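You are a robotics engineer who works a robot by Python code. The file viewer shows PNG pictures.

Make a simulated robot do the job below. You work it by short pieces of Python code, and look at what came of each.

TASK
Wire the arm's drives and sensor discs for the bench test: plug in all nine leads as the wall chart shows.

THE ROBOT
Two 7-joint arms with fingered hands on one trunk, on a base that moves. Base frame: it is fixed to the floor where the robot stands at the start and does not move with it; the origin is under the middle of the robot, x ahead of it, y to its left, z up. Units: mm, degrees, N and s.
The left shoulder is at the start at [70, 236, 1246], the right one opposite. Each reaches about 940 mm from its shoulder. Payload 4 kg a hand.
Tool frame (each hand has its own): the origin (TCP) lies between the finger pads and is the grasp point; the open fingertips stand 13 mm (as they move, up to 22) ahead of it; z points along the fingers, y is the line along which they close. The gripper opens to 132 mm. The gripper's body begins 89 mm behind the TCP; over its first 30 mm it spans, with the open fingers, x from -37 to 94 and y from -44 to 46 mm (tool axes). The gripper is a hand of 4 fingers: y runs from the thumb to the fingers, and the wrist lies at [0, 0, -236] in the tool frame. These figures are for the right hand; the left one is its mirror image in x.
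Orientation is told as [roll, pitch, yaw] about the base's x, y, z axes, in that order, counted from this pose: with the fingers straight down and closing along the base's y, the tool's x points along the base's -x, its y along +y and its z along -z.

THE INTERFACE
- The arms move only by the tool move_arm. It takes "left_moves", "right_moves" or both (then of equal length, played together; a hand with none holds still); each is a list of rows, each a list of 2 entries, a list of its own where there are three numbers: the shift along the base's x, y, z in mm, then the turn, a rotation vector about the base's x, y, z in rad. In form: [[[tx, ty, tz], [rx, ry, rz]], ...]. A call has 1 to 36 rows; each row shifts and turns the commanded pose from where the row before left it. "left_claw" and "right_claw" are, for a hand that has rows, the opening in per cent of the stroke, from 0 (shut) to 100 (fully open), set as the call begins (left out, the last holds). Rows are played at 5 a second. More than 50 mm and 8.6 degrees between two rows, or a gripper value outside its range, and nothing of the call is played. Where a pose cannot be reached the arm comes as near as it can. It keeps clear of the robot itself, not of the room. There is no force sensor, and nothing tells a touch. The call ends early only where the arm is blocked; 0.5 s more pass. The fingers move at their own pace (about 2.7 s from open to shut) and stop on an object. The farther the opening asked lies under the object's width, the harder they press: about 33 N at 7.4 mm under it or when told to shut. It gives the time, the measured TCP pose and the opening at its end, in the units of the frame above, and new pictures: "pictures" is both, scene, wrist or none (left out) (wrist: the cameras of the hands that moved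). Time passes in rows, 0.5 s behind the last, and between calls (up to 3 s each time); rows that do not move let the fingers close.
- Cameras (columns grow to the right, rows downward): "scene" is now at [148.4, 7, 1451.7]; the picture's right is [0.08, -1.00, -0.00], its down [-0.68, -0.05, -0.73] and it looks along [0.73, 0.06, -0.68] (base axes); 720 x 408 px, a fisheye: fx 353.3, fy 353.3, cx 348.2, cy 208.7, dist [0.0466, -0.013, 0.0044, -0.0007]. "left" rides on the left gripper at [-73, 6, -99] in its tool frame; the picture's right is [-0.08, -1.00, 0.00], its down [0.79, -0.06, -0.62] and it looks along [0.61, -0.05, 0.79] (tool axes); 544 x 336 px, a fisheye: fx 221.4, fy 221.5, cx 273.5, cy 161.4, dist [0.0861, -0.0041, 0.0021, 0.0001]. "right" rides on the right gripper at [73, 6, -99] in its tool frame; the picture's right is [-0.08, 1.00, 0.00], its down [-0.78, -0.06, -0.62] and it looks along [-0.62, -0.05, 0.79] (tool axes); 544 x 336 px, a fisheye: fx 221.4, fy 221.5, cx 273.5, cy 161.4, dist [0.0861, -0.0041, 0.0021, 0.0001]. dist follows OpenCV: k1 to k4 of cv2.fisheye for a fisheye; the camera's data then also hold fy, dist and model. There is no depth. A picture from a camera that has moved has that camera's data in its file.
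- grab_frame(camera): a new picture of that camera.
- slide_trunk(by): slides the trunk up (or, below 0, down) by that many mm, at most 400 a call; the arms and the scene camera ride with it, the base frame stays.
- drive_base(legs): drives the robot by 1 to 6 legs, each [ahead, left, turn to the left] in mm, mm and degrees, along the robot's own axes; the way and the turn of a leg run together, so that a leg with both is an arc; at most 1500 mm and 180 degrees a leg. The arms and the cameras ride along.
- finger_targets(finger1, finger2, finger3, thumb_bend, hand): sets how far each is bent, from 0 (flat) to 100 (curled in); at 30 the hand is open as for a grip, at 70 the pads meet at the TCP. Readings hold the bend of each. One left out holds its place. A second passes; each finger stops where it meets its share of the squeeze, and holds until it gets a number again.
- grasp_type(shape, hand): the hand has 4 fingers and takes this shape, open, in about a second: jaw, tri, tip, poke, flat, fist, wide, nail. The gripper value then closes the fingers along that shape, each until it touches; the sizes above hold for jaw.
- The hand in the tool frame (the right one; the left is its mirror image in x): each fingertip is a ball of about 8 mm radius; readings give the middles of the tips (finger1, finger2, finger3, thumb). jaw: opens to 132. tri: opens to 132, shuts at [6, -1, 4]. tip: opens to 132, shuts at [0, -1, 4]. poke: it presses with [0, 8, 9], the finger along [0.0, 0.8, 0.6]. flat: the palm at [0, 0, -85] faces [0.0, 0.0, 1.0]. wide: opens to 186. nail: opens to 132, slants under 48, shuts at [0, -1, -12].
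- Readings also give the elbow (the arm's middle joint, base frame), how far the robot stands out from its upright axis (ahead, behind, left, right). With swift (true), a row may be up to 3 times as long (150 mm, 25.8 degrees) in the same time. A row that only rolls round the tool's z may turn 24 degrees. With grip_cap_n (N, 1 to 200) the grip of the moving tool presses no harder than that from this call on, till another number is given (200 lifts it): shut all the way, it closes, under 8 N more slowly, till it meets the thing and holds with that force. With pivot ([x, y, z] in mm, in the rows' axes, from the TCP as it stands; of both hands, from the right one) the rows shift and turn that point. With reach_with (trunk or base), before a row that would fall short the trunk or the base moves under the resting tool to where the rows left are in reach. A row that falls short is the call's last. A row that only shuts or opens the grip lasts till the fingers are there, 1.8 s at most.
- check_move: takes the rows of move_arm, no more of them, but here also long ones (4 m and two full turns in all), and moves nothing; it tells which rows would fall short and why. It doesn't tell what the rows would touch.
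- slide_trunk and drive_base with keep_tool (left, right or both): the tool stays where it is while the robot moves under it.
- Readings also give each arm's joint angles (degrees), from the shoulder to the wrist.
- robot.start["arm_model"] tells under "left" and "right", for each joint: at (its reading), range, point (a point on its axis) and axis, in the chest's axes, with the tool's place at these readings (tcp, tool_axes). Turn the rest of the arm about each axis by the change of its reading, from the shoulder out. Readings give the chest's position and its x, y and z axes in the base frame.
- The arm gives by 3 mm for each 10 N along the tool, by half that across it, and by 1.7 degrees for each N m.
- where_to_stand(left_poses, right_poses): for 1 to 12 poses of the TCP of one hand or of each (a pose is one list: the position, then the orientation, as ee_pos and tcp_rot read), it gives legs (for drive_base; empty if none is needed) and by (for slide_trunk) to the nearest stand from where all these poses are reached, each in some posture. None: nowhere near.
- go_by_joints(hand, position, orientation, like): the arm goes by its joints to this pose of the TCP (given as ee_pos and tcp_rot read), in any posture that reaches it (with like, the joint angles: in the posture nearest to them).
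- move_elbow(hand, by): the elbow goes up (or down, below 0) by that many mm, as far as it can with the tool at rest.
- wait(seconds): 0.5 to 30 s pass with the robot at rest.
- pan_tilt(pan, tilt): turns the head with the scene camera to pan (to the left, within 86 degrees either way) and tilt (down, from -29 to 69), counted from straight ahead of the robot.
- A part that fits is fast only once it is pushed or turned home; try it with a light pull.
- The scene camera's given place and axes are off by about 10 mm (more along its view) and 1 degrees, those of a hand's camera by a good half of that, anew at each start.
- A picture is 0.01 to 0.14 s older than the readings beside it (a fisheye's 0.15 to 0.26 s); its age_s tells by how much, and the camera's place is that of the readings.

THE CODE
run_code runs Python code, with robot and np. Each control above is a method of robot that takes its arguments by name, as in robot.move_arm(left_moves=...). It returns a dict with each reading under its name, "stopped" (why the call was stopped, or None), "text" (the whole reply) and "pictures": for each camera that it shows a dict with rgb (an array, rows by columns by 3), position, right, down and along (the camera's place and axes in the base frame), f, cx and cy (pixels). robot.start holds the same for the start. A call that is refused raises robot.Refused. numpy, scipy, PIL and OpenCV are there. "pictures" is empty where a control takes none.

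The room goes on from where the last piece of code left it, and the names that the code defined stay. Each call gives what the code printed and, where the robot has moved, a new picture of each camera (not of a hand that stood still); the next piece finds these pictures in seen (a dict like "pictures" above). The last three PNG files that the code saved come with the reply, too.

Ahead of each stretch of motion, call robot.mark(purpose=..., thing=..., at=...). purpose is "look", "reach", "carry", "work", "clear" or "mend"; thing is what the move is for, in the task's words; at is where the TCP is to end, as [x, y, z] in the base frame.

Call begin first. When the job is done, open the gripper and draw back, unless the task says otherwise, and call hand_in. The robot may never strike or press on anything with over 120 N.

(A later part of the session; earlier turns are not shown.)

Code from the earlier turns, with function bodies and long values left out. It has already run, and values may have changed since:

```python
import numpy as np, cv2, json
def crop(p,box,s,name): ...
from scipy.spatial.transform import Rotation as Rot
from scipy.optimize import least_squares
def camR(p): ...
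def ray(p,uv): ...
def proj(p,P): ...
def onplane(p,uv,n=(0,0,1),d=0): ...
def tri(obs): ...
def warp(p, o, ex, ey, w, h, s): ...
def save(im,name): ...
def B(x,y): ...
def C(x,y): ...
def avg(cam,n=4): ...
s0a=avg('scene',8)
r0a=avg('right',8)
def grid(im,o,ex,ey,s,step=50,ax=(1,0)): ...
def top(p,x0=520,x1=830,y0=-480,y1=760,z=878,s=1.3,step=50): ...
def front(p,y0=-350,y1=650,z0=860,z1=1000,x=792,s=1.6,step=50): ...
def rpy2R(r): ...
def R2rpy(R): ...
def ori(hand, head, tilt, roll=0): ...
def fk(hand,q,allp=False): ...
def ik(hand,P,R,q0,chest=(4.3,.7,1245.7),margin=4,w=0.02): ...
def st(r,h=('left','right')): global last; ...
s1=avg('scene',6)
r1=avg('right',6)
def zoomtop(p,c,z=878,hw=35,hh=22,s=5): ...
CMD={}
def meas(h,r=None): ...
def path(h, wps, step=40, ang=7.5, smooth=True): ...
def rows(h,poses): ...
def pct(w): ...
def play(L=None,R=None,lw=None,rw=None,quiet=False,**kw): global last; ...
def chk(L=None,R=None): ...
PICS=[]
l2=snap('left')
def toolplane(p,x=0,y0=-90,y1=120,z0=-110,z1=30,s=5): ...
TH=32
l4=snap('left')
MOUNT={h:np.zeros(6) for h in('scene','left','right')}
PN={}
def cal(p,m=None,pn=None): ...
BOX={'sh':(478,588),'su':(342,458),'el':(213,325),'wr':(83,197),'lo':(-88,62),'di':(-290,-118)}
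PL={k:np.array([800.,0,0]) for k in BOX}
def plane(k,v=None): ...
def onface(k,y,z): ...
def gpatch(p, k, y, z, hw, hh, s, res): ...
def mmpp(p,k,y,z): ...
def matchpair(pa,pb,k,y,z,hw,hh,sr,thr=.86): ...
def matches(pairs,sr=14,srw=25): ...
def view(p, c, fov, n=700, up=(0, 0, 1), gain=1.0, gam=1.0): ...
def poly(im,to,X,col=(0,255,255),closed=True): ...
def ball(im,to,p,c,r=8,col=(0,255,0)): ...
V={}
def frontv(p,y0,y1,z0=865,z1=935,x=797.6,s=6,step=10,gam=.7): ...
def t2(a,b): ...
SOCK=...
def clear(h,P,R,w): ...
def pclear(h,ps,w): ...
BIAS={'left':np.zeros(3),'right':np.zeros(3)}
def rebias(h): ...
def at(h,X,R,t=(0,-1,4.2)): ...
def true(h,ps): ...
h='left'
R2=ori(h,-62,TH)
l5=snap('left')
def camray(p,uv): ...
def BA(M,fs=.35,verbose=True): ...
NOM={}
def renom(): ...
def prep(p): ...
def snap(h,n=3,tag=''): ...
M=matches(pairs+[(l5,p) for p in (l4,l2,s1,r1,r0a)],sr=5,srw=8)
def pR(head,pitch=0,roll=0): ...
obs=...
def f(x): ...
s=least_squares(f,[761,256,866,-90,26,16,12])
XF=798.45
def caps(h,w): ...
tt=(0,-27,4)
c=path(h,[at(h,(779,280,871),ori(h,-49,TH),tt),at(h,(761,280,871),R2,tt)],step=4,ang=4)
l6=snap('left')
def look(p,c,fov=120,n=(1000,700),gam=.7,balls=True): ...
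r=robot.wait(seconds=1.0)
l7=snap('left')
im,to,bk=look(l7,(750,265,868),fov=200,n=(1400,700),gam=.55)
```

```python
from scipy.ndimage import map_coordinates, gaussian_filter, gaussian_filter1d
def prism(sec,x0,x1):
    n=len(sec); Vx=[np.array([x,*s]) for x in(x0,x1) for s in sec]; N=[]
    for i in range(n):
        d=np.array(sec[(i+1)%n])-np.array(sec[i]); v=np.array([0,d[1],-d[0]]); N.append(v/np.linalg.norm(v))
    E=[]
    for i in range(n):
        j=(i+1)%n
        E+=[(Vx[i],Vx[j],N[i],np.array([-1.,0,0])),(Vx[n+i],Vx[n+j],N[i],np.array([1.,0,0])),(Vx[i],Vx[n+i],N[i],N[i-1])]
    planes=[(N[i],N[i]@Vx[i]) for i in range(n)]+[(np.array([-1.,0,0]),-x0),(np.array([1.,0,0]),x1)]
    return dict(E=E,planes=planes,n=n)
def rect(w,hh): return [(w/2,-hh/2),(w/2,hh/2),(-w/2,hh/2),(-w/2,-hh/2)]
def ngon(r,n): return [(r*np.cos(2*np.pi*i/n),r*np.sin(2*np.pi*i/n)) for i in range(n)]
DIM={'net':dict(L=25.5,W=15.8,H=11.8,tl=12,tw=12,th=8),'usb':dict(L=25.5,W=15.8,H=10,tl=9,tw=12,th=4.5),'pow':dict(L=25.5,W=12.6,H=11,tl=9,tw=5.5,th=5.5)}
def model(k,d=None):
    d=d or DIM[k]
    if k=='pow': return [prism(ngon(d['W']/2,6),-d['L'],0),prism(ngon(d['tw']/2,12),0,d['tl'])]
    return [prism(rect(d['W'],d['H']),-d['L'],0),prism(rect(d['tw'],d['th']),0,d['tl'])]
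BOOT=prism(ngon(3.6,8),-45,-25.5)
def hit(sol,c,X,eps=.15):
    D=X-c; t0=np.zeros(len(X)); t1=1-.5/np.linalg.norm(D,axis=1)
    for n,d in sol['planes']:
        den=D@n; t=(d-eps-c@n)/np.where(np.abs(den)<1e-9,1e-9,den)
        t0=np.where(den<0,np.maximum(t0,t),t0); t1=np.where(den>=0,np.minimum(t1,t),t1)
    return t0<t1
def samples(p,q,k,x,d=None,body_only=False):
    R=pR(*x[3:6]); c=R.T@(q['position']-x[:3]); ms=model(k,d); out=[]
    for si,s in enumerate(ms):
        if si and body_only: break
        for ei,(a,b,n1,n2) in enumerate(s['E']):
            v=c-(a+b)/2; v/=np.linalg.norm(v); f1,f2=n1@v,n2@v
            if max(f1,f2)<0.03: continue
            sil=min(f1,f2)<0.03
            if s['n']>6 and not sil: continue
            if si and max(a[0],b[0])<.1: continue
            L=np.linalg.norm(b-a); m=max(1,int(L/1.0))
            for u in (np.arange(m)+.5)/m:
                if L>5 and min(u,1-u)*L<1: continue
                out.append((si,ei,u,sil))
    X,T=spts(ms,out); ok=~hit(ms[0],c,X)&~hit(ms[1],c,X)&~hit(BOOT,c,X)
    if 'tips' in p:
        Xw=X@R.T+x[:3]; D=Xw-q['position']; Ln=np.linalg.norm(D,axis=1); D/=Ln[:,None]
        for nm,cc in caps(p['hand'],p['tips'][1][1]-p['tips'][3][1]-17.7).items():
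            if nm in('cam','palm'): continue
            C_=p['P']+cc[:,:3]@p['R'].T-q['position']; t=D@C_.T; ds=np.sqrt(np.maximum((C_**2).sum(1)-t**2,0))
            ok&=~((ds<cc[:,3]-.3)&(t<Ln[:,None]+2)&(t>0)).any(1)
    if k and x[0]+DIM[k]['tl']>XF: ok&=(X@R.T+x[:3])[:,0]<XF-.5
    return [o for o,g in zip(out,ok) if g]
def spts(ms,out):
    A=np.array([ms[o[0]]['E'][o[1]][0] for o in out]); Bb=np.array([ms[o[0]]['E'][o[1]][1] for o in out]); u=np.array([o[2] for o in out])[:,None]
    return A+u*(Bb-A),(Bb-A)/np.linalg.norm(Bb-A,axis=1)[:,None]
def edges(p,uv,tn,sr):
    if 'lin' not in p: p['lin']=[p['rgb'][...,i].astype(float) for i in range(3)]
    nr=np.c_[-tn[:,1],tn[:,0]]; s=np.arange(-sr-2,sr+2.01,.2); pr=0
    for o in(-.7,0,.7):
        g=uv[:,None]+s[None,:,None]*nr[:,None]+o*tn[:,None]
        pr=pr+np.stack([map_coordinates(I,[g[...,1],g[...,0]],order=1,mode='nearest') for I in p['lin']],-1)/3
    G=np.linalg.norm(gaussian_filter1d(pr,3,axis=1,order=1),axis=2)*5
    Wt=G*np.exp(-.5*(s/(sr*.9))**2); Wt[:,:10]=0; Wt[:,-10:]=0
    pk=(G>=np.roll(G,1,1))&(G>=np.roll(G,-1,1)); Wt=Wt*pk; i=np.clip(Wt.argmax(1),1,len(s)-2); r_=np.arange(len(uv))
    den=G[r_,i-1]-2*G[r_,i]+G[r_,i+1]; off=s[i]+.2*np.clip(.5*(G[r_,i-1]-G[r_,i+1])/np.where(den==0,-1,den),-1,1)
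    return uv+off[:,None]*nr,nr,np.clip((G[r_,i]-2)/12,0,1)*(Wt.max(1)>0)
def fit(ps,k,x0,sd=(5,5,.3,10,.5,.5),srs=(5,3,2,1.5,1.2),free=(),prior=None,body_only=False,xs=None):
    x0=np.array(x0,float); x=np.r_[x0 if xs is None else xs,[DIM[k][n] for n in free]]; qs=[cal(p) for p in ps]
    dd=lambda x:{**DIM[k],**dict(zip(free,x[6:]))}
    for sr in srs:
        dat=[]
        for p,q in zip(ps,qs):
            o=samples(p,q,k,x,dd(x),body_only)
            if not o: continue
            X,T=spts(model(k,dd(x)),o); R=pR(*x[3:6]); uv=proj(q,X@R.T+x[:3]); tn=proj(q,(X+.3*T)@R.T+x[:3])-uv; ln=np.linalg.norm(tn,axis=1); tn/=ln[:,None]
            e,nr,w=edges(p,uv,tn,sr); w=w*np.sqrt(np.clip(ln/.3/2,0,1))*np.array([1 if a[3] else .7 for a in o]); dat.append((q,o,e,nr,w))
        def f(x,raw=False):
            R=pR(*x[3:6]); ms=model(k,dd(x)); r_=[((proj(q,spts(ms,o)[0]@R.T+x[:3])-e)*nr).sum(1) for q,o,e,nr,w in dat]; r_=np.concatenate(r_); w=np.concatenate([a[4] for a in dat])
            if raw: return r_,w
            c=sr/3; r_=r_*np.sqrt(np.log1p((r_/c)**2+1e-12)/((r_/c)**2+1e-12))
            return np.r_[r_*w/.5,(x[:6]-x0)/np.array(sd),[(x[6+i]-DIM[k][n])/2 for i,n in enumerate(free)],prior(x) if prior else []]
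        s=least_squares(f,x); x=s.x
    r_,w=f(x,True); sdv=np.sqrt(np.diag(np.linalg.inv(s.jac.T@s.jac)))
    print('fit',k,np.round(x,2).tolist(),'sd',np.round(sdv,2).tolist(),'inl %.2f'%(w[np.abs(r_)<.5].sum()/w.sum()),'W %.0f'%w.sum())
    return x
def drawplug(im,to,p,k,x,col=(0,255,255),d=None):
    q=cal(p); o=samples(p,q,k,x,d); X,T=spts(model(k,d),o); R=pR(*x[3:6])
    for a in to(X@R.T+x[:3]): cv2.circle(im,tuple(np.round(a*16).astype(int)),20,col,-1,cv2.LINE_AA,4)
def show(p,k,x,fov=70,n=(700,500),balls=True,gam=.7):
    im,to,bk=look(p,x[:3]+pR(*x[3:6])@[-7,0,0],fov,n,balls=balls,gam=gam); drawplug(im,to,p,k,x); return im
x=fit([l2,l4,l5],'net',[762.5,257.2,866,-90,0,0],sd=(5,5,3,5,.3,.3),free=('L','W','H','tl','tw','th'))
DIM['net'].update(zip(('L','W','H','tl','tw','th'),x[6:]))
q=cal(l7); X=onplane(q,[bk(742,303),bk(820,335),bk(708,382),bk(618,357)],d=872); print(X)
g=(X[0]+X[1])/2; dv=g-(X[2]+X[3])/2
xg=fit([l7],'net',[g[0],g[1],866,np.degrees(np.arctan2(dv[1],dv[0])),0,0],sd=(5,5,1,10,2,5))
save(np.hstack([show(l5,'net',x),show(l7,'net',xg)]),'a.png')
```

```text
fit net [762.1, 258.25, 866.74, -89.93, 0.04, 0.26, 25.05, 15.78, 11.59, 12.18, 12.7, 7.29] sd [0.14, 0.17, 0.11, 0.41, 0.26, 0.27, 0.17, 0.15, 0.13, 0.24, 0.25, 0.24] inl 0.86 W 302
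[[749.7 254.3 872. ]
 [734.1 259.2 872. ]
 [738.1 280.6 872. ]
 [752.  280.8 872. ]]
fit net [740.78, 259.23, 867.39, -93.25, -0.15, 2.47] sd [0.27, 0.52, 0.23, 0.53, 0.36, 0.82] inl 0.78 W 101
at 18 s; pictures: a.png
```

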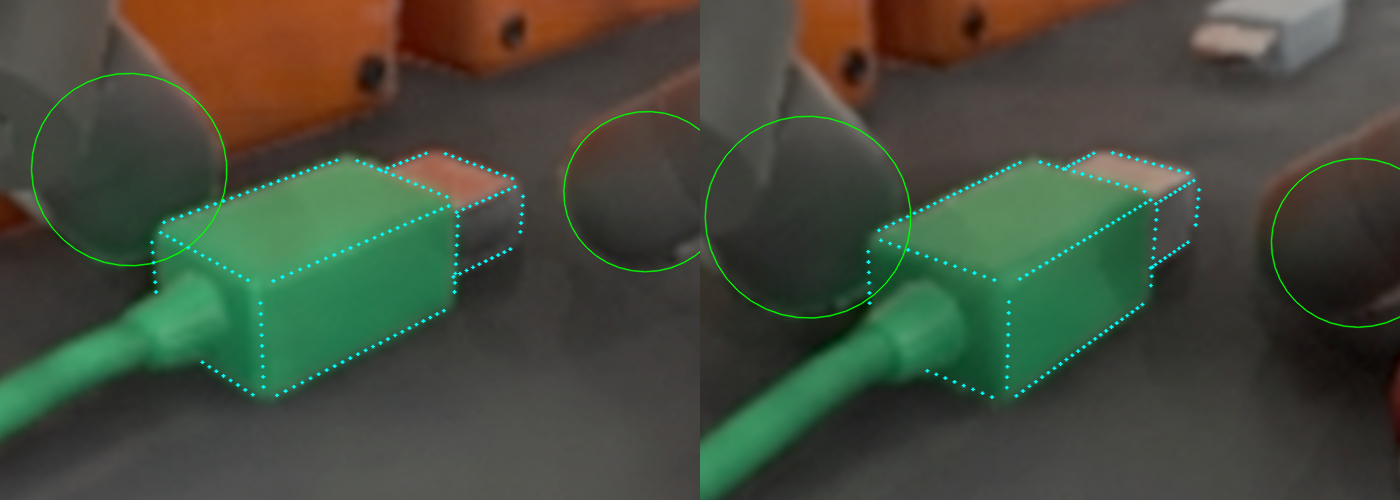

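```python
ZT=860.7; ZG=870.0
BIAS['left']=np.array([-1.2,1.1,-0.2])
R3=ori(h,-91,TH); G=xg[:3]+pR(*xg[3:6])@[-19,0,0]; G[0]-=3.5; G[2]=ZG; print(G)
PC=(0,0,4.4)
c=path(h,[at(h,G+[-3,-4,1.5],ori(h,-76,TH),PC),at(h,G,R3,PC)],step=4,ang=4.5)
pclear(h,true(h,c[-3:]),23); print(len(c))
robot.mark(purpose='reach',thing='green lead, right plug',at=list(c[-1][0]))
r=play(L=c+[c[-1]],lw=23); l8=snap('left'); print(r['left_fingertips'])
x8=fit([l8],'net',np.r_[xg[:2]-[2,0],866.7,xg[3],0,0],sd=(5,5,1,10,1,3))
save(show(l8,'net',x8,fov=100,n=(1000,600)),'a.png'); print(l8['P']+l8['tips']@l8['R'].T)
```

```text
[738.4 278.2 870. ]
clear (box,table) {'thumb': (-1.0, -0.1), 'finger': (71.5, 1.0), 'rear': (85.5, 3.0), 'front': (85.6, 27.4), 'cam': (32.9, 43.0), 'palm': (16.3, 88.6)}
7
t 19.6 stopped None base [202.4, 127.5, 0.2] chest [203.9, 130.5, 1241.5]
left [737.3, 281.2, 875.6] [0.1, 32.4, 89.2] w 21.7 q [98.2, 47.5, -120.5, 98.9, -39.1, 21.9, -35.1]
 err left [-2.3  1.8  1.7] [-0.4  0.1  0.1] None
[[-22.4, 102.4, -11.7], [-0.1, 18.4, 5.0], [22.7, 102.8, -12.5], [0.5, -19.1, 2.8]]
fit net [737.13, 264.16, 867.12, -91.34, -0.27, -0.75] sd [0.15, 0.65, 0.24, 0.39, 0.32, 0.86] inl 0.81 W 83
[[635.3 307.9 873.6]
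 [718.9 278.9 871.4]
 [634.4 270.3 898.5]
 [756.4 279.  873.5]]
at 20 s; pictures: scene, left, a.png
```

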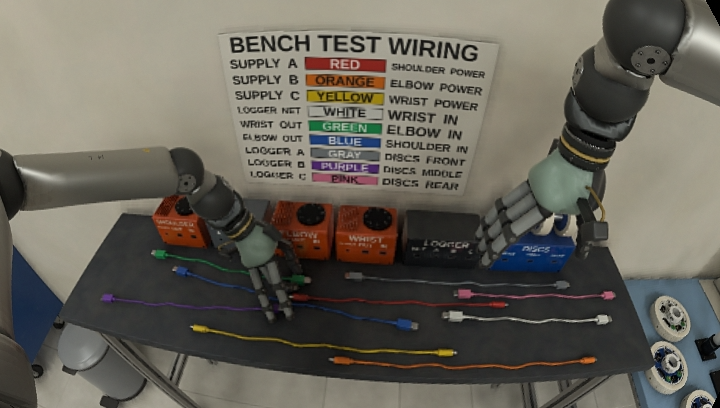

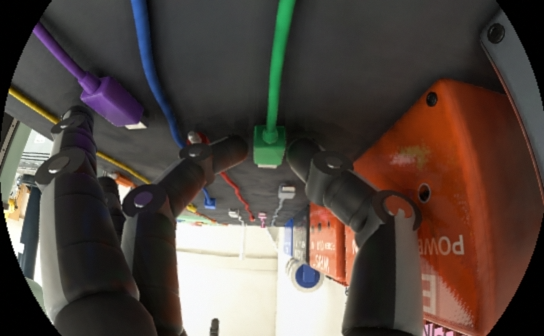

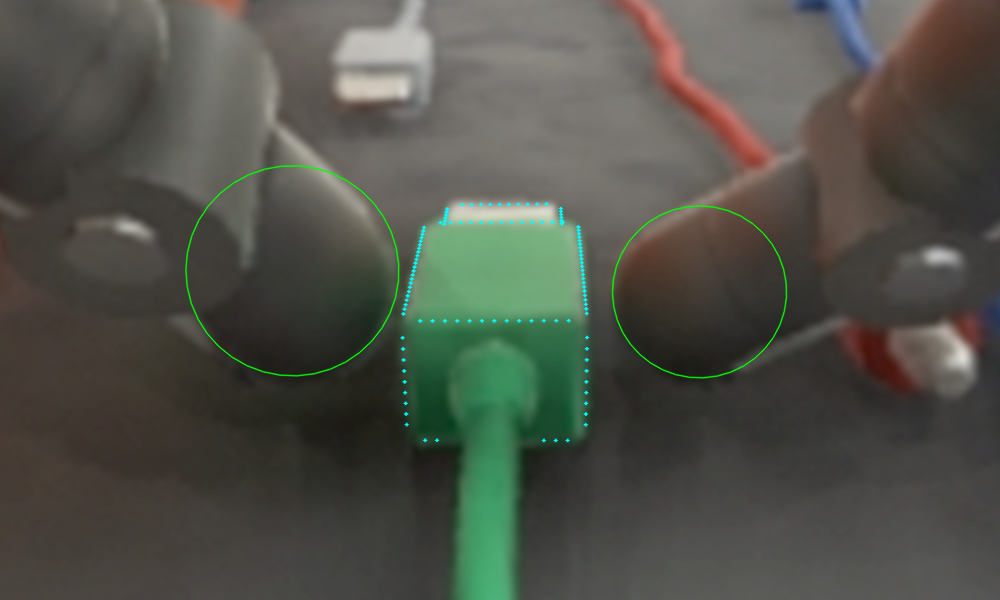

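```python
def nudge(h,d,n=2,hold=1):
    P,R=CMD[h]; ps=[(P+np.array(d,float)*(i+1)/n,R) for i in range(n)]; return ps+[ps[-1]]*hold
robot.mark(purpose='reach',thing='green lead, right plug',at=list(CMD[h][0]+[0,4,-2.5]))
r=play(L=nudge(h,(0,4,-2.5),2,2)); l9=snap('left'); print(r['left_fingertips'])
x9=fit([l9],'net',x8[:6],sd=(5,5,2,10,1,3))
save(show(l9,'net',x9,fov=100,n=(1000,600),gam=.5),'a.png'); print(l9['P']+l9['tips']@l9['R'].T)
def intool(p,x):
    # plug pose in the tool frame, by the calibrated camera only
    Rn,Pn=NOM[p['hand']]; m=MOUNT[p['hand']]; Rc=Rn@Rot.from_rotvec(np.radians(m[3:])).as_matrix(); Pc=Pn+Rn@m[:3]
    q=cal(p); A=Rc@camR(q).T; return Pc+A@(x[:3]-q['position']),A@pR(*x[3:6])
for p,x in((l8,x8),(l9,x9)):
    t_,R_=intool(p,x); print('pinch in plug frame',R_.T@(np.array(PC)-t_))
```

```text
t 20.5 stopped None base [202.4, 127.4, 0.2] chest [203.8, 129.1, 1244.2]
left [738.0, 281.3, 874.5] [-0.2, 32.4, 88.6] w 22.5 q [98.1, 47.8, -120.6, 98.8, -38.9, 22.1, -35.8]
 err left [-1.6 -2.1  3.1] [-0.4 -0.2 -0.3] None
[[-22.6, 101.1, -10.7], [-0.1, 18.4, 5.0], [22.7, 102.8, -12.5], [0.5, -20.0, 2.7]]
fit net [738.3, 263.82, 868.3, -91.03, -0.7, -0.03] sd [0.18, 0.84, 0.3, 0.47, 0.27, 0.89] inl 0.85 W 78
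[[637.5 308.4 871.1]
 [719.6 279.1 870.2]
 [634.9 271.2 896.9]
 [758.  279.  872.5]]
pinch in plug frame [-14.1   0.4   3.9]
pinch in plug frame [-16.3  -0.4   3.9]
at 21 s; pictures: scene, a.png
```

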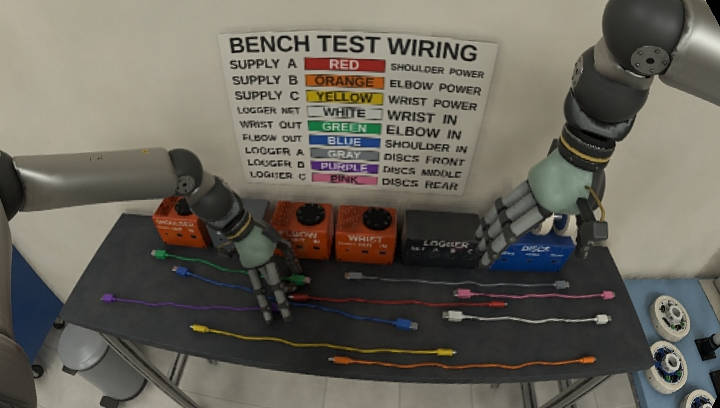

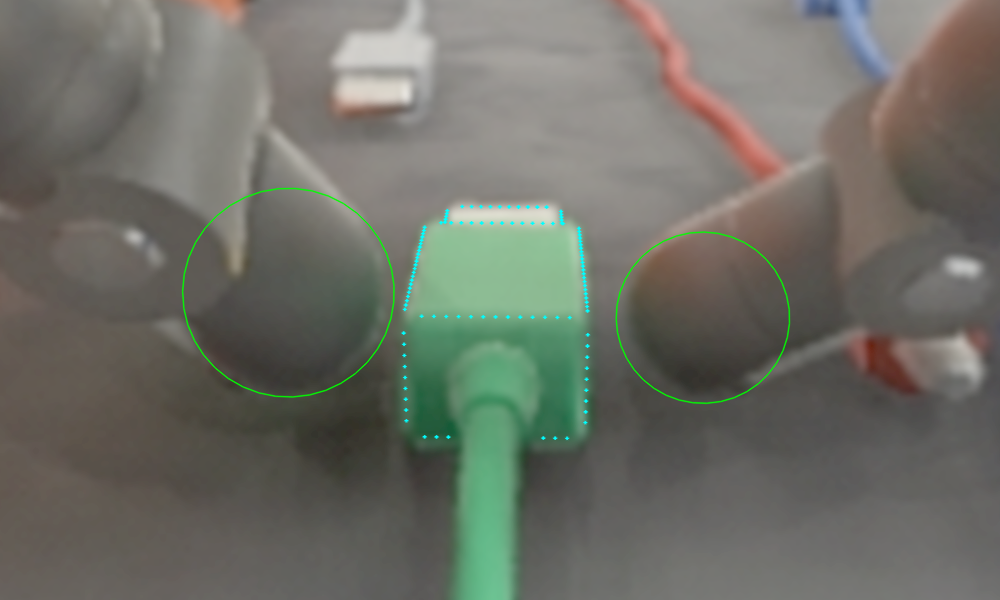

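```python
ZT=861.6; ZG=871.4
robot.mark(purpose='reach',thing='green lead, right plug',at=list(CMD[h][0]+[0,0,3.3]))
r=play(L=nudge(h,(0,0.3,3.3),1,1))
r=play(L=[CMD[h]],lw=0,grip_cap_n=22); print(r['left_fingertips'],r['left_bend'])
l10=snap('left'); x10=fit([l10],'net',x9[:6],sd=(5,5,2,10,3,3))
def rel(p,x):
    t_,R_=intool(p,x); Ri=ori(p['hand'],0,TH)
    print('pinch in plug frame',R_.T@(np.array(PC)-t_),'plug yaw,pitch,roll at nominal hand',(Rot.from_matrix(Ri@R_).as_euler('ZYX',degrees=True)*[1,-1,1]))
    return t_,R_
rel(l10,x10)
save(show(l10,'net',x10,fov=100,n=(1000,600),gam=.6),'a.png')
```

```text
t 21.0 stopped None base [202.5, 127.4, 0.2] chest [203.1, 130.2, 1242.6]
left [737.9, 283.1, 876.1] [-0.1, 32.2, 88.9] w 22.7 q [98.3, 47.9, -120.5, 98.9, -39.3, 22.1, -35.7]
 err left [-1.7 -0.6  1.4] [-0.2 -0.1 -0. ] None
t 22.1 stopped None base [202.5, 127.5, 0.2] chest [204.1, 129.7, 1242.7]
left [740.7, 284.0, 875.9] [0.2, 32.2, 89.2] w 11.1 q [98.3, 47.8, -120.5, 98.7, -39.4, 22.2, -35.5]
 err left [1.1 0.3 1.2] [-0.2  0.2  0.1] None
[[-22.6, 96.4, -5.7], [0.4, 13.8, 4.5], [23.3, 99.5, -8.6], [0.1, -14.3, 3.0]] [7.0, 67.0, 5.0, 67.0]
fit net [738.0, 262.61, 866.43, -91.99, -1.13, -0.25] sd [0.18, 1.76, 0.63, 0.62, 0.38, 1.17] inl 0.85 W 53
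pinch in plug frame [-20.    0.5   4.8] plug yaw,pitch,roll at nominal hand [-1.2 -1.4 -0.1]
at 22 s; pictures: scene, left, a.png
```

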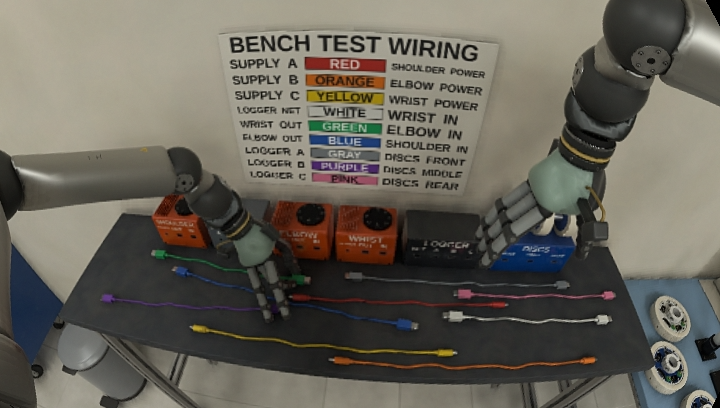

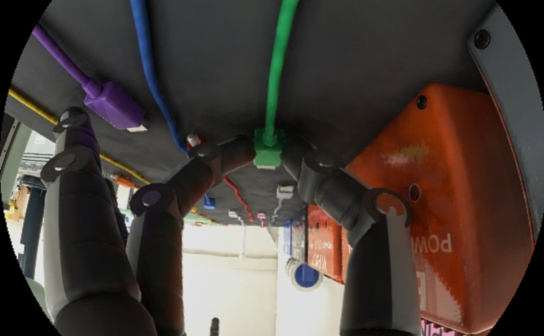

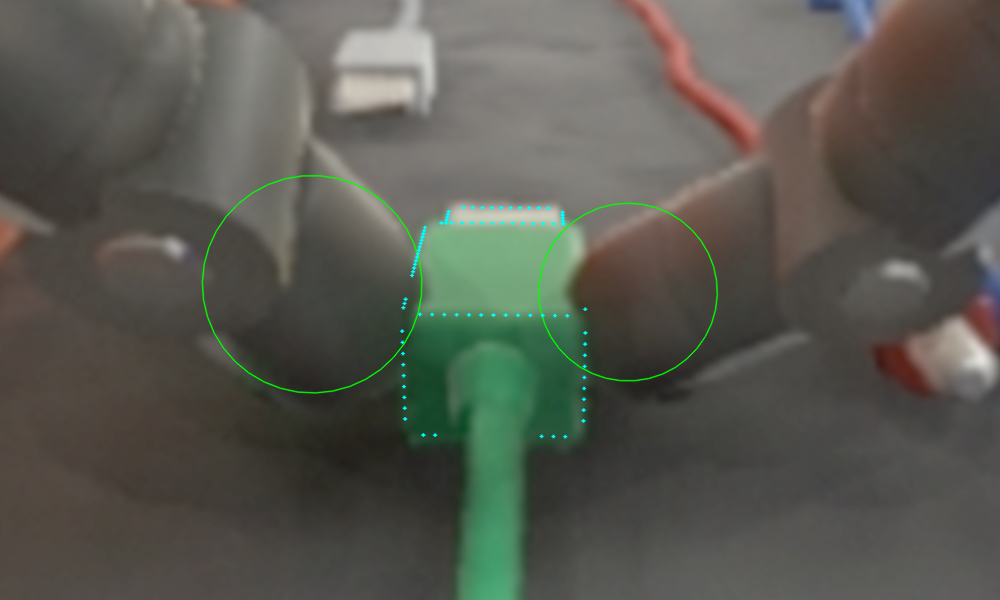

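```python
ZS=901.0
def mv(h,wps,step=22,ang=7.5,hold=2): ps=path(h,wps,step,ang); return ps+[ps[-1]]*hold
P0=CMD[h][0]+BIAS[h]+CMD[h][1]@PC
a=path(h,[at(h,P0+[-3,-3,16],CMD[h][1],PC)],step=8); sv=CMD[h]; CMD[h]=a[-1]
b=mv(h,[at(h,(705,235,922),ori(h,-70,TH),PC),at(h,(690,165,922),ori(h,-30,TH),PC),at(h,(712,145,910),ori(h,-4,TH),PC),at(h,(XF-62,144.5,ZS+4),ori(h,0,TH),PC)],step=14); CMD[h]=sv
pclear(h,true(h,a+b),12); chk(L=a+b); print(len(a+b))
robot.mark(purpose='carry',thing='green lead to WRIST OUT',at=list(b[-1][0]))
r=play(L=a+b); print(r['left_fingertips'],r['left_bend'])
l11=snap('left'); s11=snap('scene')
def fromtool(p,t_,R_):
    Rn,Pn=NOM[p['hand']]; m=MOUNT[p['hand']]; Rc=Rn@Rot.from_rotvec(np.radians(m[3:])).as_matrix(); Pc=Pn+Rn@m[:3]
    q=cal(p); A=camR(q)@Rc.T; return np.r_[q['position']+A@(t_-Pc),Rot.from_matrix(A@R_).as_euler('ZYX',degrees=True)*[1,-1,1]]
T10=intool(l10,x10); x11=fromtool(l11,*T10)
save(show(l11,'net',x11,fov=100,n=(1000,700),gam=.7),'a.png')
save(top(cal(s11),z=867,y0=-100,y1=740,s=1.8),'b.png')
```

```text
clear (box,table) {'thumb': (2.8, 5.2), 'finger': (53.8, 6.3), 'rear': (82.2, 8.3), 'front': (43.2, 32.6), 'cam': (33.9, 48.2), 'palm': (19.9, 93.8)}
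every row is in reach
left fingertips at the last pose, as now bent (base frame): [[712.0, 48.0, 902.0], [737.0, 129.0, 904.0], [750.0, 44.0, 928.0], [736.0, 157.0, 906.0]]
21
t 26.7 stopped None base [202.5, 127.5, 0.2] chest [204.7, 130.2, 1246.5]
left [734.8, 142.5, 907.0] [-0.2, 31.9, 179.9] w 12.2 q [101.5, 8.8, -114.2, 111.7, -72.0, -28.9, 102.7]
 err left [-0.5 -0.9 -1.9] [0.2 0.1 0. ] None
[[-23.1, 77.1, 4.3], [-0.2, 13.4, 5.1], [22.9, 77.7, 3.5], [-0.3, -15.1, 3.0]] [26.0, 67.0, 26.0, 66.0]
at 27 s; pictures: scene, left, a.png, b.png
```

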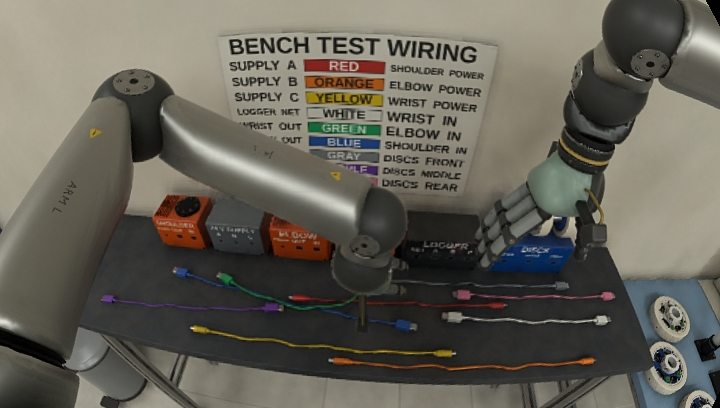

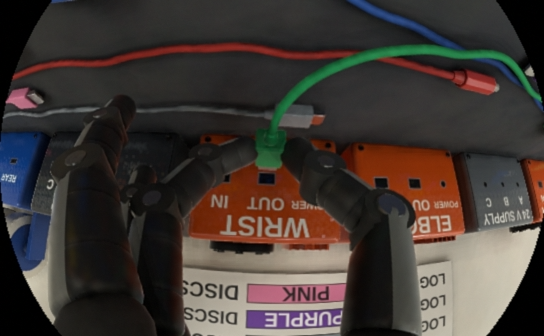

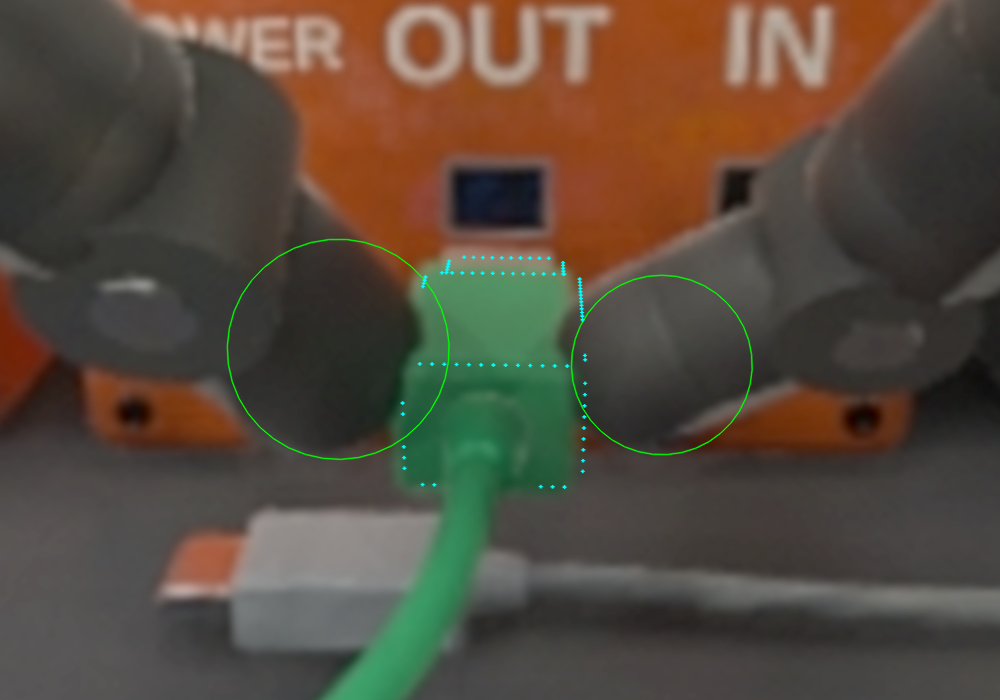

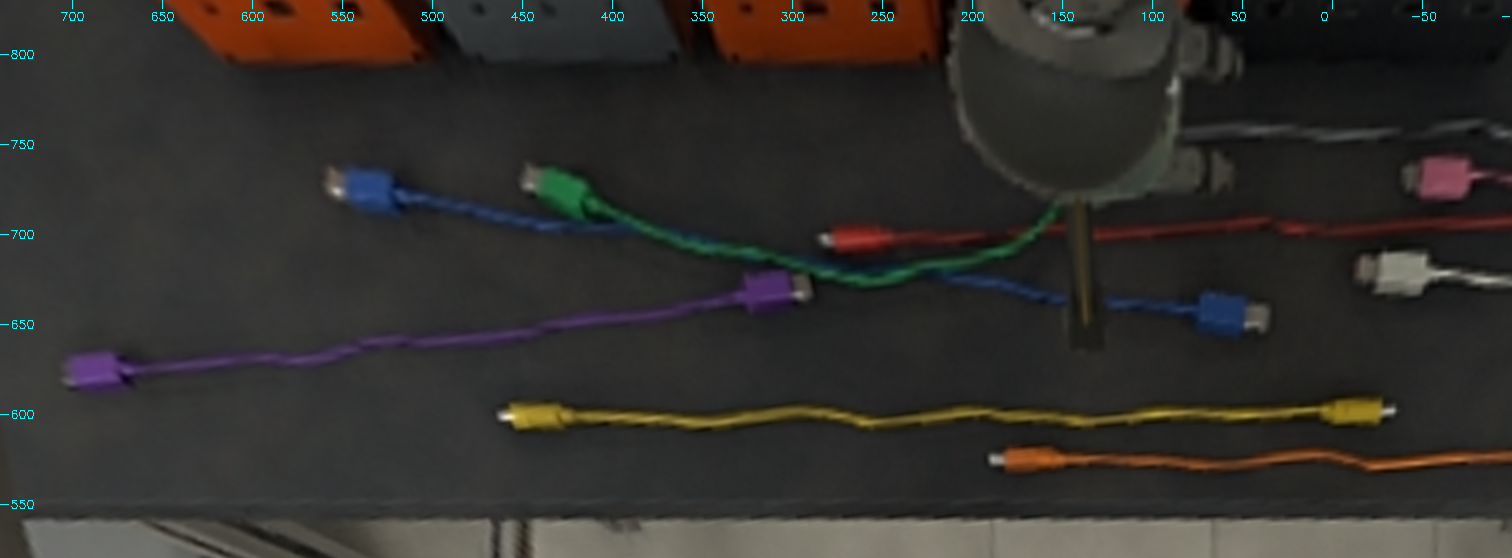

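```python
robot.mark(purpose='carry',thing='green lead to WRIST OUT',at=list(CMD[h][0]+[12,0,0]))
r=play(L=nudge(h,(10,0,0),4,2),lw=7); print(r['left_fingertips'],r['left_bend'])
l12=snap('left')
x12=fit([l12],'net',fromtool(l12,*T10),sd=(1.5,2,2,5,5,5)); rel(l12,x12)
save(show(l12,'net',x12,fov=100,n=(1000,700),gam=.7),'a.png')
```

```text
t 28.4 stopped None base [202.5, 127.5, 0.2] chest [204.9, 130.2, 1246.5]
left [744.2, 140.5, 909.2] [-0.2, 31.9, 179.9] w 12.2 q [101.5, 9.0, -113.9, 110.0, -71.2, -28.3, 100.6]
 err left [-1.1 -2.9  0.3] [0.2 0.1 0. ] None
[[-23.1, 77.1, 4.3], [-0.2, 13.4, 5.1], [22.9, 77.7, 3.5], [-0.3, -15.1, 3.0]] [26.0, 67.0, 26.0, 66.0]
fit net [765.78, 141.85, 901.49, -1.03, 2.29, -0.11] sd [0.76, 0.17, 0.3, 0.48, 0.39, 1.04] inl 0.84 W 59
pinch in plug frame [-19.3  -0.4   5.4] plug yaw,pitch,roll at nominal hand [-1.2  2.4 -0.2]
at 28 s; pictures: scene, left, a.png
```

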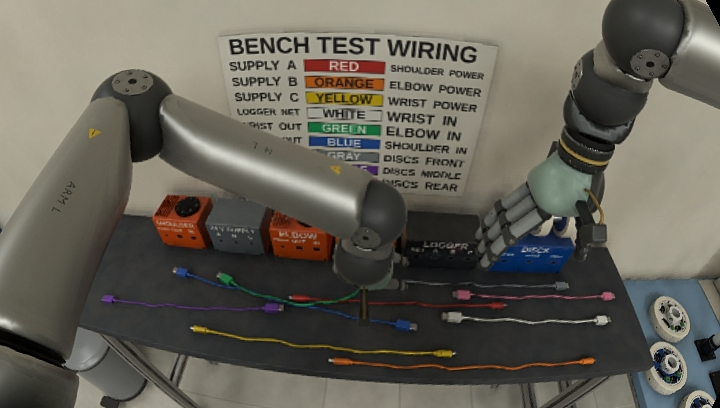

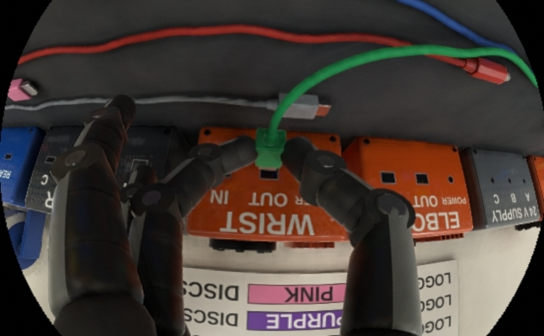

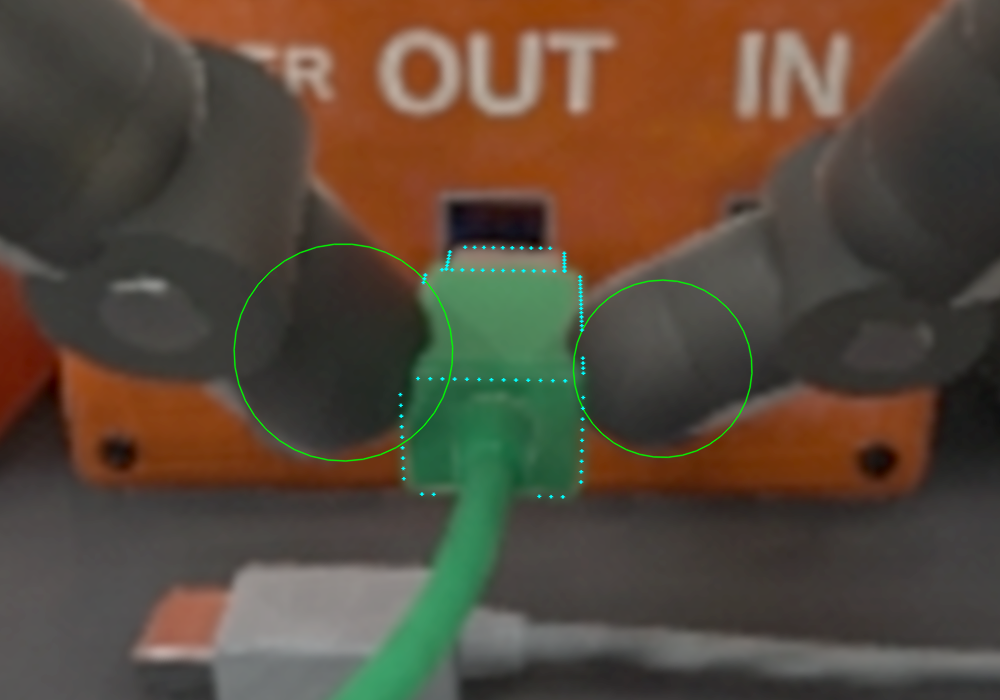

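```python
def occl(p,X):
    if 'tips' not in p: return False
    q=cal(p); D=np.atleast_2d(X)-q['position']; D/=np.linalg.norm(D,axis=1)[:,None]
    cs=caps(p['hand'],p['tips'][1][1]-p['tips'][3][1]-17.7)
    for nm in('thumb','finger','rear','front'):
        cc=cs[nm].copy()
        if nm in('rear','front'): cc[:,1:3]+=np.outer(np.linspace(1,0,len(cc)),p['tips'][0][1:]-cc[0,1:3])
        C_=p['P']+cc[:,:3]@p['R'].T-q['position']; t=D@C_.T
        if ((np.sqrt(np.maximum((C_**2).sum(1)-t**2,0))<cc[:,3]+1)&(t>0)).any(): return True
    return False
REFS=[s0a,r0a,s1,r1,l2,l4,l5]
def sitesof(k):
    y0,y1=BOX[k]; o=[(y,z,9,8) for y in np.arange(y0+14,y1-10,12) for z in(920,938)]
    o+=[(y,900.5,10,8) for n,y in SOCK.items() if y0<y<y1]+[(y0+5,868,6,6),(y1-5,868,6,6)]
    return o
def newmatches(p,nref=2,sr=4,rng=260):
    out={}; q=cal(p)
    sites=[(k,s) for k in BOX for s in sitesof(k)]+[('wall',(y,z,30,20)) for y in np.arange(-20,400,55) for z in np.arange(1010,1200,48)]
    for k,(y,z,hw,hh) in sites:
        X=onface(k,y,z)
        if np.linalg.norm(X-q['position'])>(rng if k!='wall' else 450): continue
        cs=[onface(k,y+a*hw*.8,z+b*hh*.8) for a in(-1,0,1) for b in(-1,0,1)]
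        if occl(p,cs): continue
        n=0
        for rf in sorted([a for a in REFS if a is not p],key=lambda a:max(mmpp(a,k,y,z)))[:nref+4]:
            if occl(rf,cs): continue
            m=matchpair(rf,p,k,y,z,hw,hh,sr if k!='wall' else 6,thr=.9)
            if m is not None: out.setdefault((rf['id'],k),[]).append(m); n+=1
            if n>=nref: break
    return [(i,p['id'],k,np.array([a for a,b in v]),np.array([b for a,b in v])) for (i,k),v in out.items()]
def loc(p,keep=False):
    m=newmatches(p)
    if not m: print('no matches'); return
    X=np.concatenate([np.atleast_2d(onplane(cal(PICS[a]),ua,*plane(k))) for a,b,k,ua,ub in m]); U=np.concatenate([a[4] for a in m])
    def f(x):
        e=(proj(cal(p,pn=x),X)-U).ravel()/.4; return np.r_[e*np.sqrt(np.log1p(e**2/2+1e-12)/(e**2/2+1e-12)),x/np.array([.9,.9,.9,.15,.15,.15])]
    s=least_squares(f,np.zeros(6)); PN[p['id']]=s.x
    print('loc',p['id'],'n',len(X),np.round(s.x,2).tolist(),'med',np.median(np.linalg.norm(proj(cal(p),X)-U,axis=1)).round(2))
    if keep: M.extend(m); REFS.append(p)
loc(l11,True); loc(l12,True); BA(M)
XF=np.mean([PL[k][0] for k in BOX]); print(XF)
for p in(l11,l12): print(cal(p)['position'])
save(np.vstack([front(cal(p),100,190,890,912,XF,14,2) for p in(l11,l12,l5)]),'b.png')
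```

```text
loc 18 n 52 [-1.21, -0.59, -1.19, -0.09, -0.1, 0.02] med 0.19
loc 20 n 53 [0.06, -1.37, 0.59, -0.16, -0.07, 0.04] med 0.14
n 495 median px 0.14 balls [ 0.5  0.1 -0.4 -0.3]
scene [-0.4, 9.24, -12.32, -0.01, -0.39, -0.79] sd [1.22, 1.33, 1.45, 0.11, 0.1, 0.09]
left [3.39, 1.16, 8.26, 0.72, -0.21, 0.61] sd [0.33, 0.41, 0.58, 0.08, 0.07, 0.08]
right [4.01, -5.25, -9.4, 0.29, -0.49, 0.1] sd [1.03, 0.81, 1.06, 0.09, 0.1, 0.09]
{'sh': [798.06, 0.0], 'su': [797.97, 0.09], 'el': [798.05, 0.04], 'wr': [798.28, -0.09], 'lo': [798.19, 0.03], 'di': [797.95, 0.0], 'wall': [893.13, -0.04]}
{11: [0.5, -0.4, 0.5, 0.1, -0.0, 0.0], 12: [-0.3, 0.7, -0.5, 0.0, -0.1, -0.0], 18: [-0.8, 0.2, -0.8, -0.0, -0.0, -0.0], 20: [0.5, -0.5, 0.8, -0.0, -0.0, 0.0]}
798.081706396456
[628.4 140.9 950. ]
[638.1 139.7 952. ]
at 28 s; pictures: b.png
```

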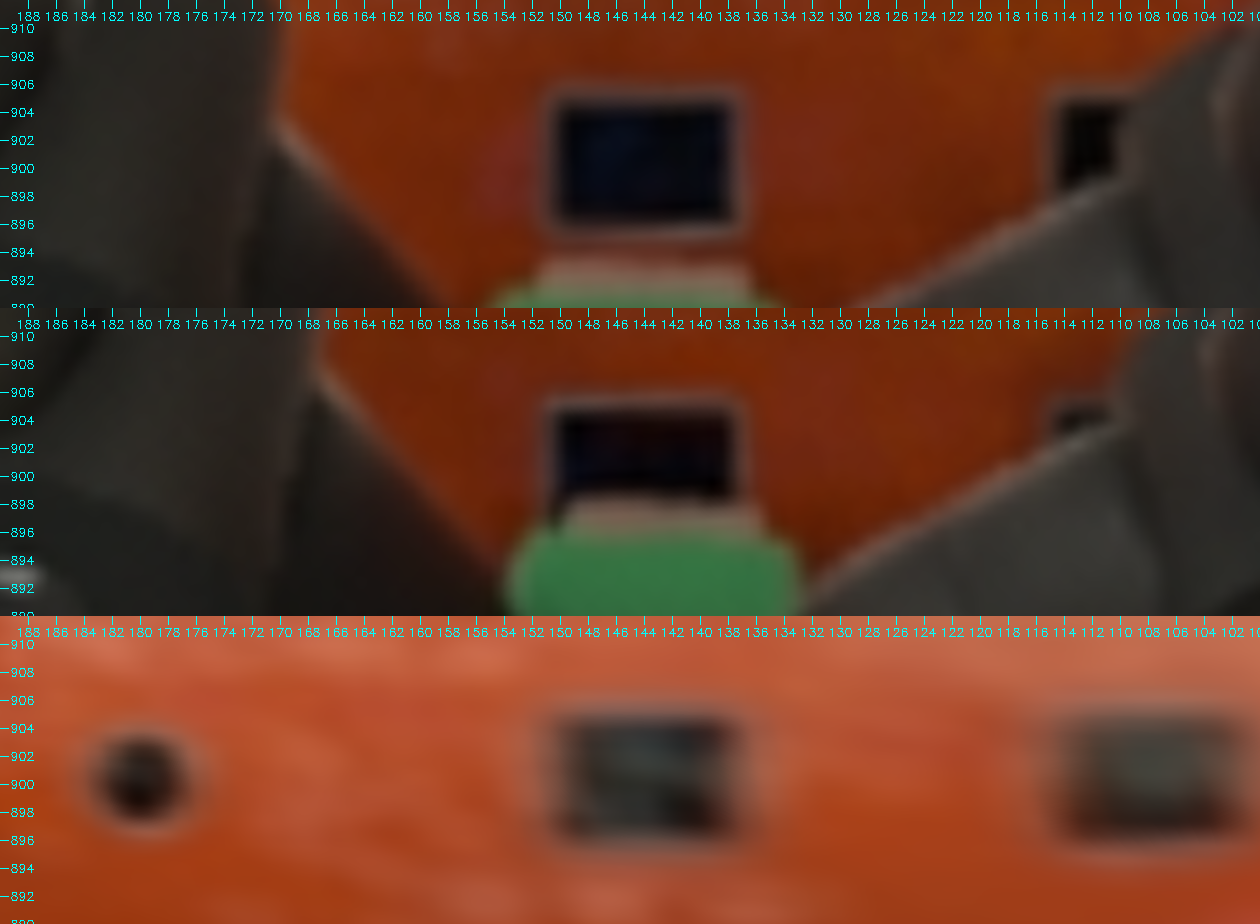

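```python
def handeye(h):
    Rn,Pn=NOM[h]; m=MOUNT[h]; return Rn@Rot.from_rotvec(np.radians(m[3:])).as_matrix(),Pn+Rn@m[:3]
def sync(p):
    if 'P0' not in p: p['P0'],p['R0']=p['P'],p['R']
    Rc,Pc=handeye(p['hand']); q=cal(p); p['R']=camR(q)@Rc.T; p['P']=q['position']-p['R']@Pc
def renom():
    for h in('left','right'):
        ps=[p for p in PICS if p['hand']==h and 'P' in p]
        if ps: NOM[h]=(Rot.from_matrix(np.array([p.get('R0',p['R']).T@camR(p) for p in ps])).mean().as_matrix(),np.mean([p.get('R0',p['R']).T@(p['position']-p.get('P0',p['P'])) for p in ps],0))
for p in PICS:
    if p['hand']=='left' and 'P' in p: print(p['id'],p['R'].T@(p['position']-p['P']),np.degrees(Rot.from_matrix(NOM['left'][0].T@p['R'].T@camR(p)).as_rotvec()).round(2).tolist())
for p in(l11,l12):
    sync(p); print(p['P'],p['P0'])
x11=fit([l11],'net',fromtool(l11,*intool(l12,x12)),sd=(1.5,2,2,5,5,3)); rel(l11,x11)
x12=fit([l12],'net',fromtool(l12,*intool(l11,x11)),sd=(1.5,2,2,5,5,3)); rel(l12,x12)
def tip(k,x): return x[:3]+pR(*x[3:6])@[DIM[k]['tl'],0,0]
print(tip('net',x11),tip('net',x12))
save(np.hstack([show(p,'net',x,fov=40,n=(700,700),gam=.7) for p,x in((l11,x11),(l12,x12))]),'a.png')
```

```text
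0 [-73.3   6.4 -98.7] [-0.01, -0.03, 0.02]
2 [-73.3   6.4 -98.7] [-0.01, -0.05, 0.01]
4 [-73.3   6.4 -98.7] [-0.01, -0.05, 0.01]
6 [-74.2   5.5 -97.3] [0.13, 0.1, -0.06]
12 [-73.4   5.6 -98.4] [-0.11, 0.03, 0.02]
13 [-73.4   7.9 -97.5] [-0.03, 0.03, -0.09]
14 [-73.2   4.6 -99.1] [-0.07, -0.07, -0.16]
15 [-73.2   5.6 -97.5] [0.11, 0.08, -0.05]
16 [ -73.8    6.3 -100.2] [-0.09, 0.19, -0.01]
17 [-74.7   7.8 -98.2] [-0.1, 0.11, -0.04]
18 [-73.1   4.6 -97.8] [-0.1, 0.17, -0.09]
20 [-73.3   5.1 -99.1] [0.05, 0.13, -0.12]
[734.9 143.5 907.4] [734.8 142.5 907. ]
[744.5 142.3 909.2] [744.2 140.5 909.2]
fit net [756.49, 143.55, 900.74, -1.28, 5.61, -1.15] sd [0.88, 0.21, 0.33, 0.55, 0.39, 1.23] inl 0.67 W 58
pinch in plug frame [-18.9  -0.6   4.8] plug yaw,pitch,roll at nominal hand [-1.4  5.6 -1.3]
fit net [765.69, 142.38, 901.1, -1.03, 2.41, -0.29] sd [0.74, 0.17, 0.28, 0.46, 0.39, 1.01] inl 0.84 W 60
pinch in plug frame [-18.6  -0.5   5.1] plug yaw,pitch,roll at nominal hand [-1.2  2.5 -0.4]
[768.6 143.3 901.9] [777.9 142.2 901.6]
at 28 s; pictures: a.png
```

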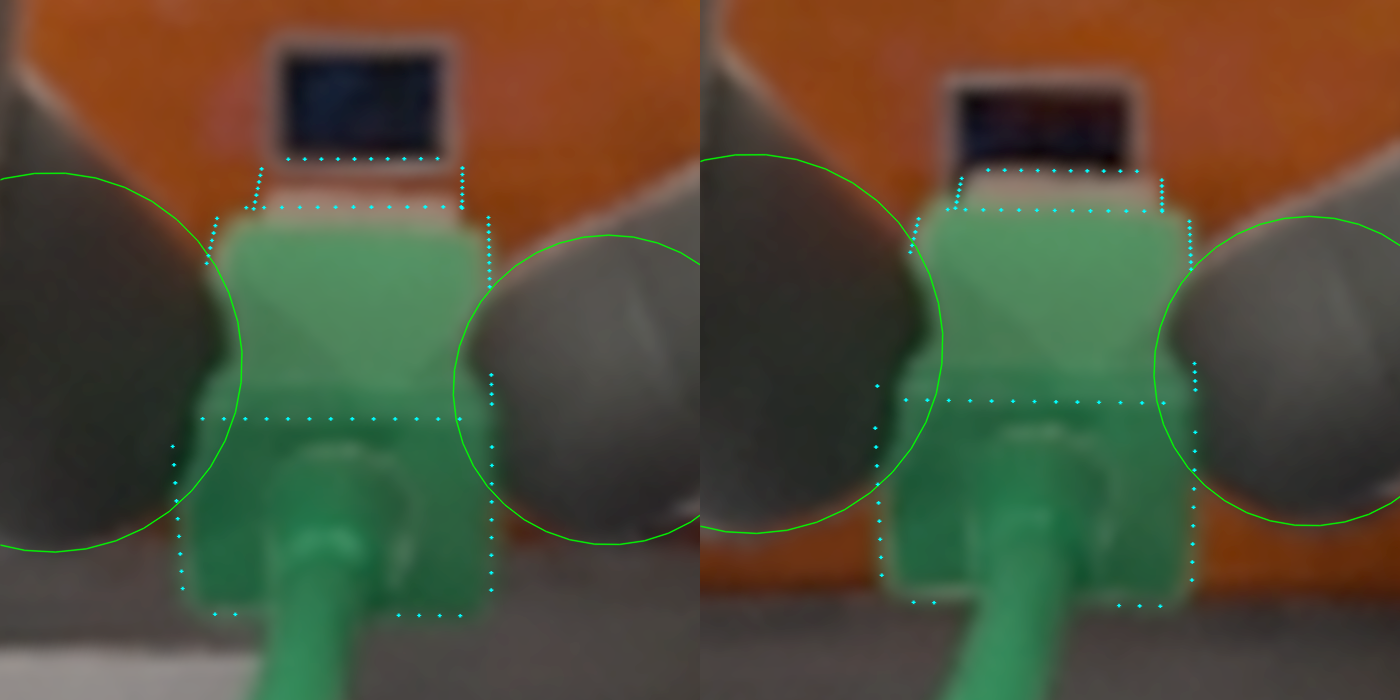

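```python
def moveplug(h,k,x,tipto,dyaw=0,dpitch=0,droll=0,Pnow=None,n=4,hold=2):
    # shift/turn the commanded pose so that the tip (now measured) gets to tipto
    T=tip(k,x); dR=pR(dyaw,dpitch,droll); d=(np.array(tipto,float)+dR@(Pnow-T))-Pnow
    P,R=CMD[h]; rv=Rot.from_matrix(dR).as_rotvec()
    ps=[(P+d*u,Rot.from_rotvec(rv*u).as_matrix()@R) for u in (np.arange(n)+1)/n]; return ps+[ps[-1]]*hold
SOCK['WR_O']=143.9; ZS=900.5
ps=moveplug(h,'net',x12,(XF-4.5,143.9,900.8),dyaw=1,dpitch=-1.5,Pnow=l12['P'],n=4,hold=2)
robot.mark(purpose='carry',thing='green lead to WRIST OUT',at=list(ps[-1][0]))
r=play(L=ps); T12=intool(l12,x12)
def check(h,k,T,sock,keep=False,sd=(.7,1,1,2,2,1.5),fov=40,body_only=False):
    p=snap(h); loc(p,keep); sync(p); x=fit([p],k,fromtool(p,*T),sd=sd,srs=(1.5,1.2,1),body_only=body_only); rel(p,x)
    print('hand',p['P'],'tip off socket',tip(k,x)-[XF,SOCK[sock],ZS],'yaw,pitch,roll',x[3:6],' | unrefitted',tip(k,fromtool(p,*T))-[XF,SOCK[sock],ZS])
    c=x[:3]+[0,0,3]; a,to,bk=look(p,c,fov,(640,560),balls=False); b=a.copy(); drawplug(b,to,p,k,x)
    w,hh=SOCKD[k]; poly(b,to,[(XF,SOCK[sock]+i,ZS+j) for i,j in (ngon(w/2,16) if k=='pow' else rect(w,hh))],(255,255,0))
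    save(np.hstack([a,b]),'a.png'); return p,x
SOCKD={'net':(12.8,9),'usb':(12.8,5.5),'pow':(6.4,6.4)}
p,x=check(h,'net',T12,'WR_O')
```

```text
t 29.6 stopped None base [202.5, 127.5, 0.2] chest [205.0, 130.3, 1246.5]
left [760.4, 143.3, 908.4] [-0.3, 30.8, -179.1] w 12.2 q [101.1, 9.6, -113.6, 106.5, -70.1, -26.3, 97.2]
 err left [-0.9 -1.3 -0.6] [ 0.3 -0.3  0.1] None
loc 21 n 64 [-0.98, -0.8, 0.51, 0.06, 0.02, -0.0] med 0.11
fit net [782.06, 144.79, 900.06, 0.09, 1.5, -0.73] sd [0.54, 0.17, 0.24, 0.47, 0.38, 0.89] inl 0.80 W 61
pinch in plug frame [-18.8  -0.4   5.1] plug yaw,pitch,roll at nominal hand [-1.   2.7 -0.9]
hand [760.9 144.4 908.4] tip off socket [-3.8  0.9 -0.1] yaw,pitch,roll [ 0.1  1.5 -0.7]  | unrefitted [-4.1  0.9 -0.2]
at 30 s; pictures: scene, left, a.png
```

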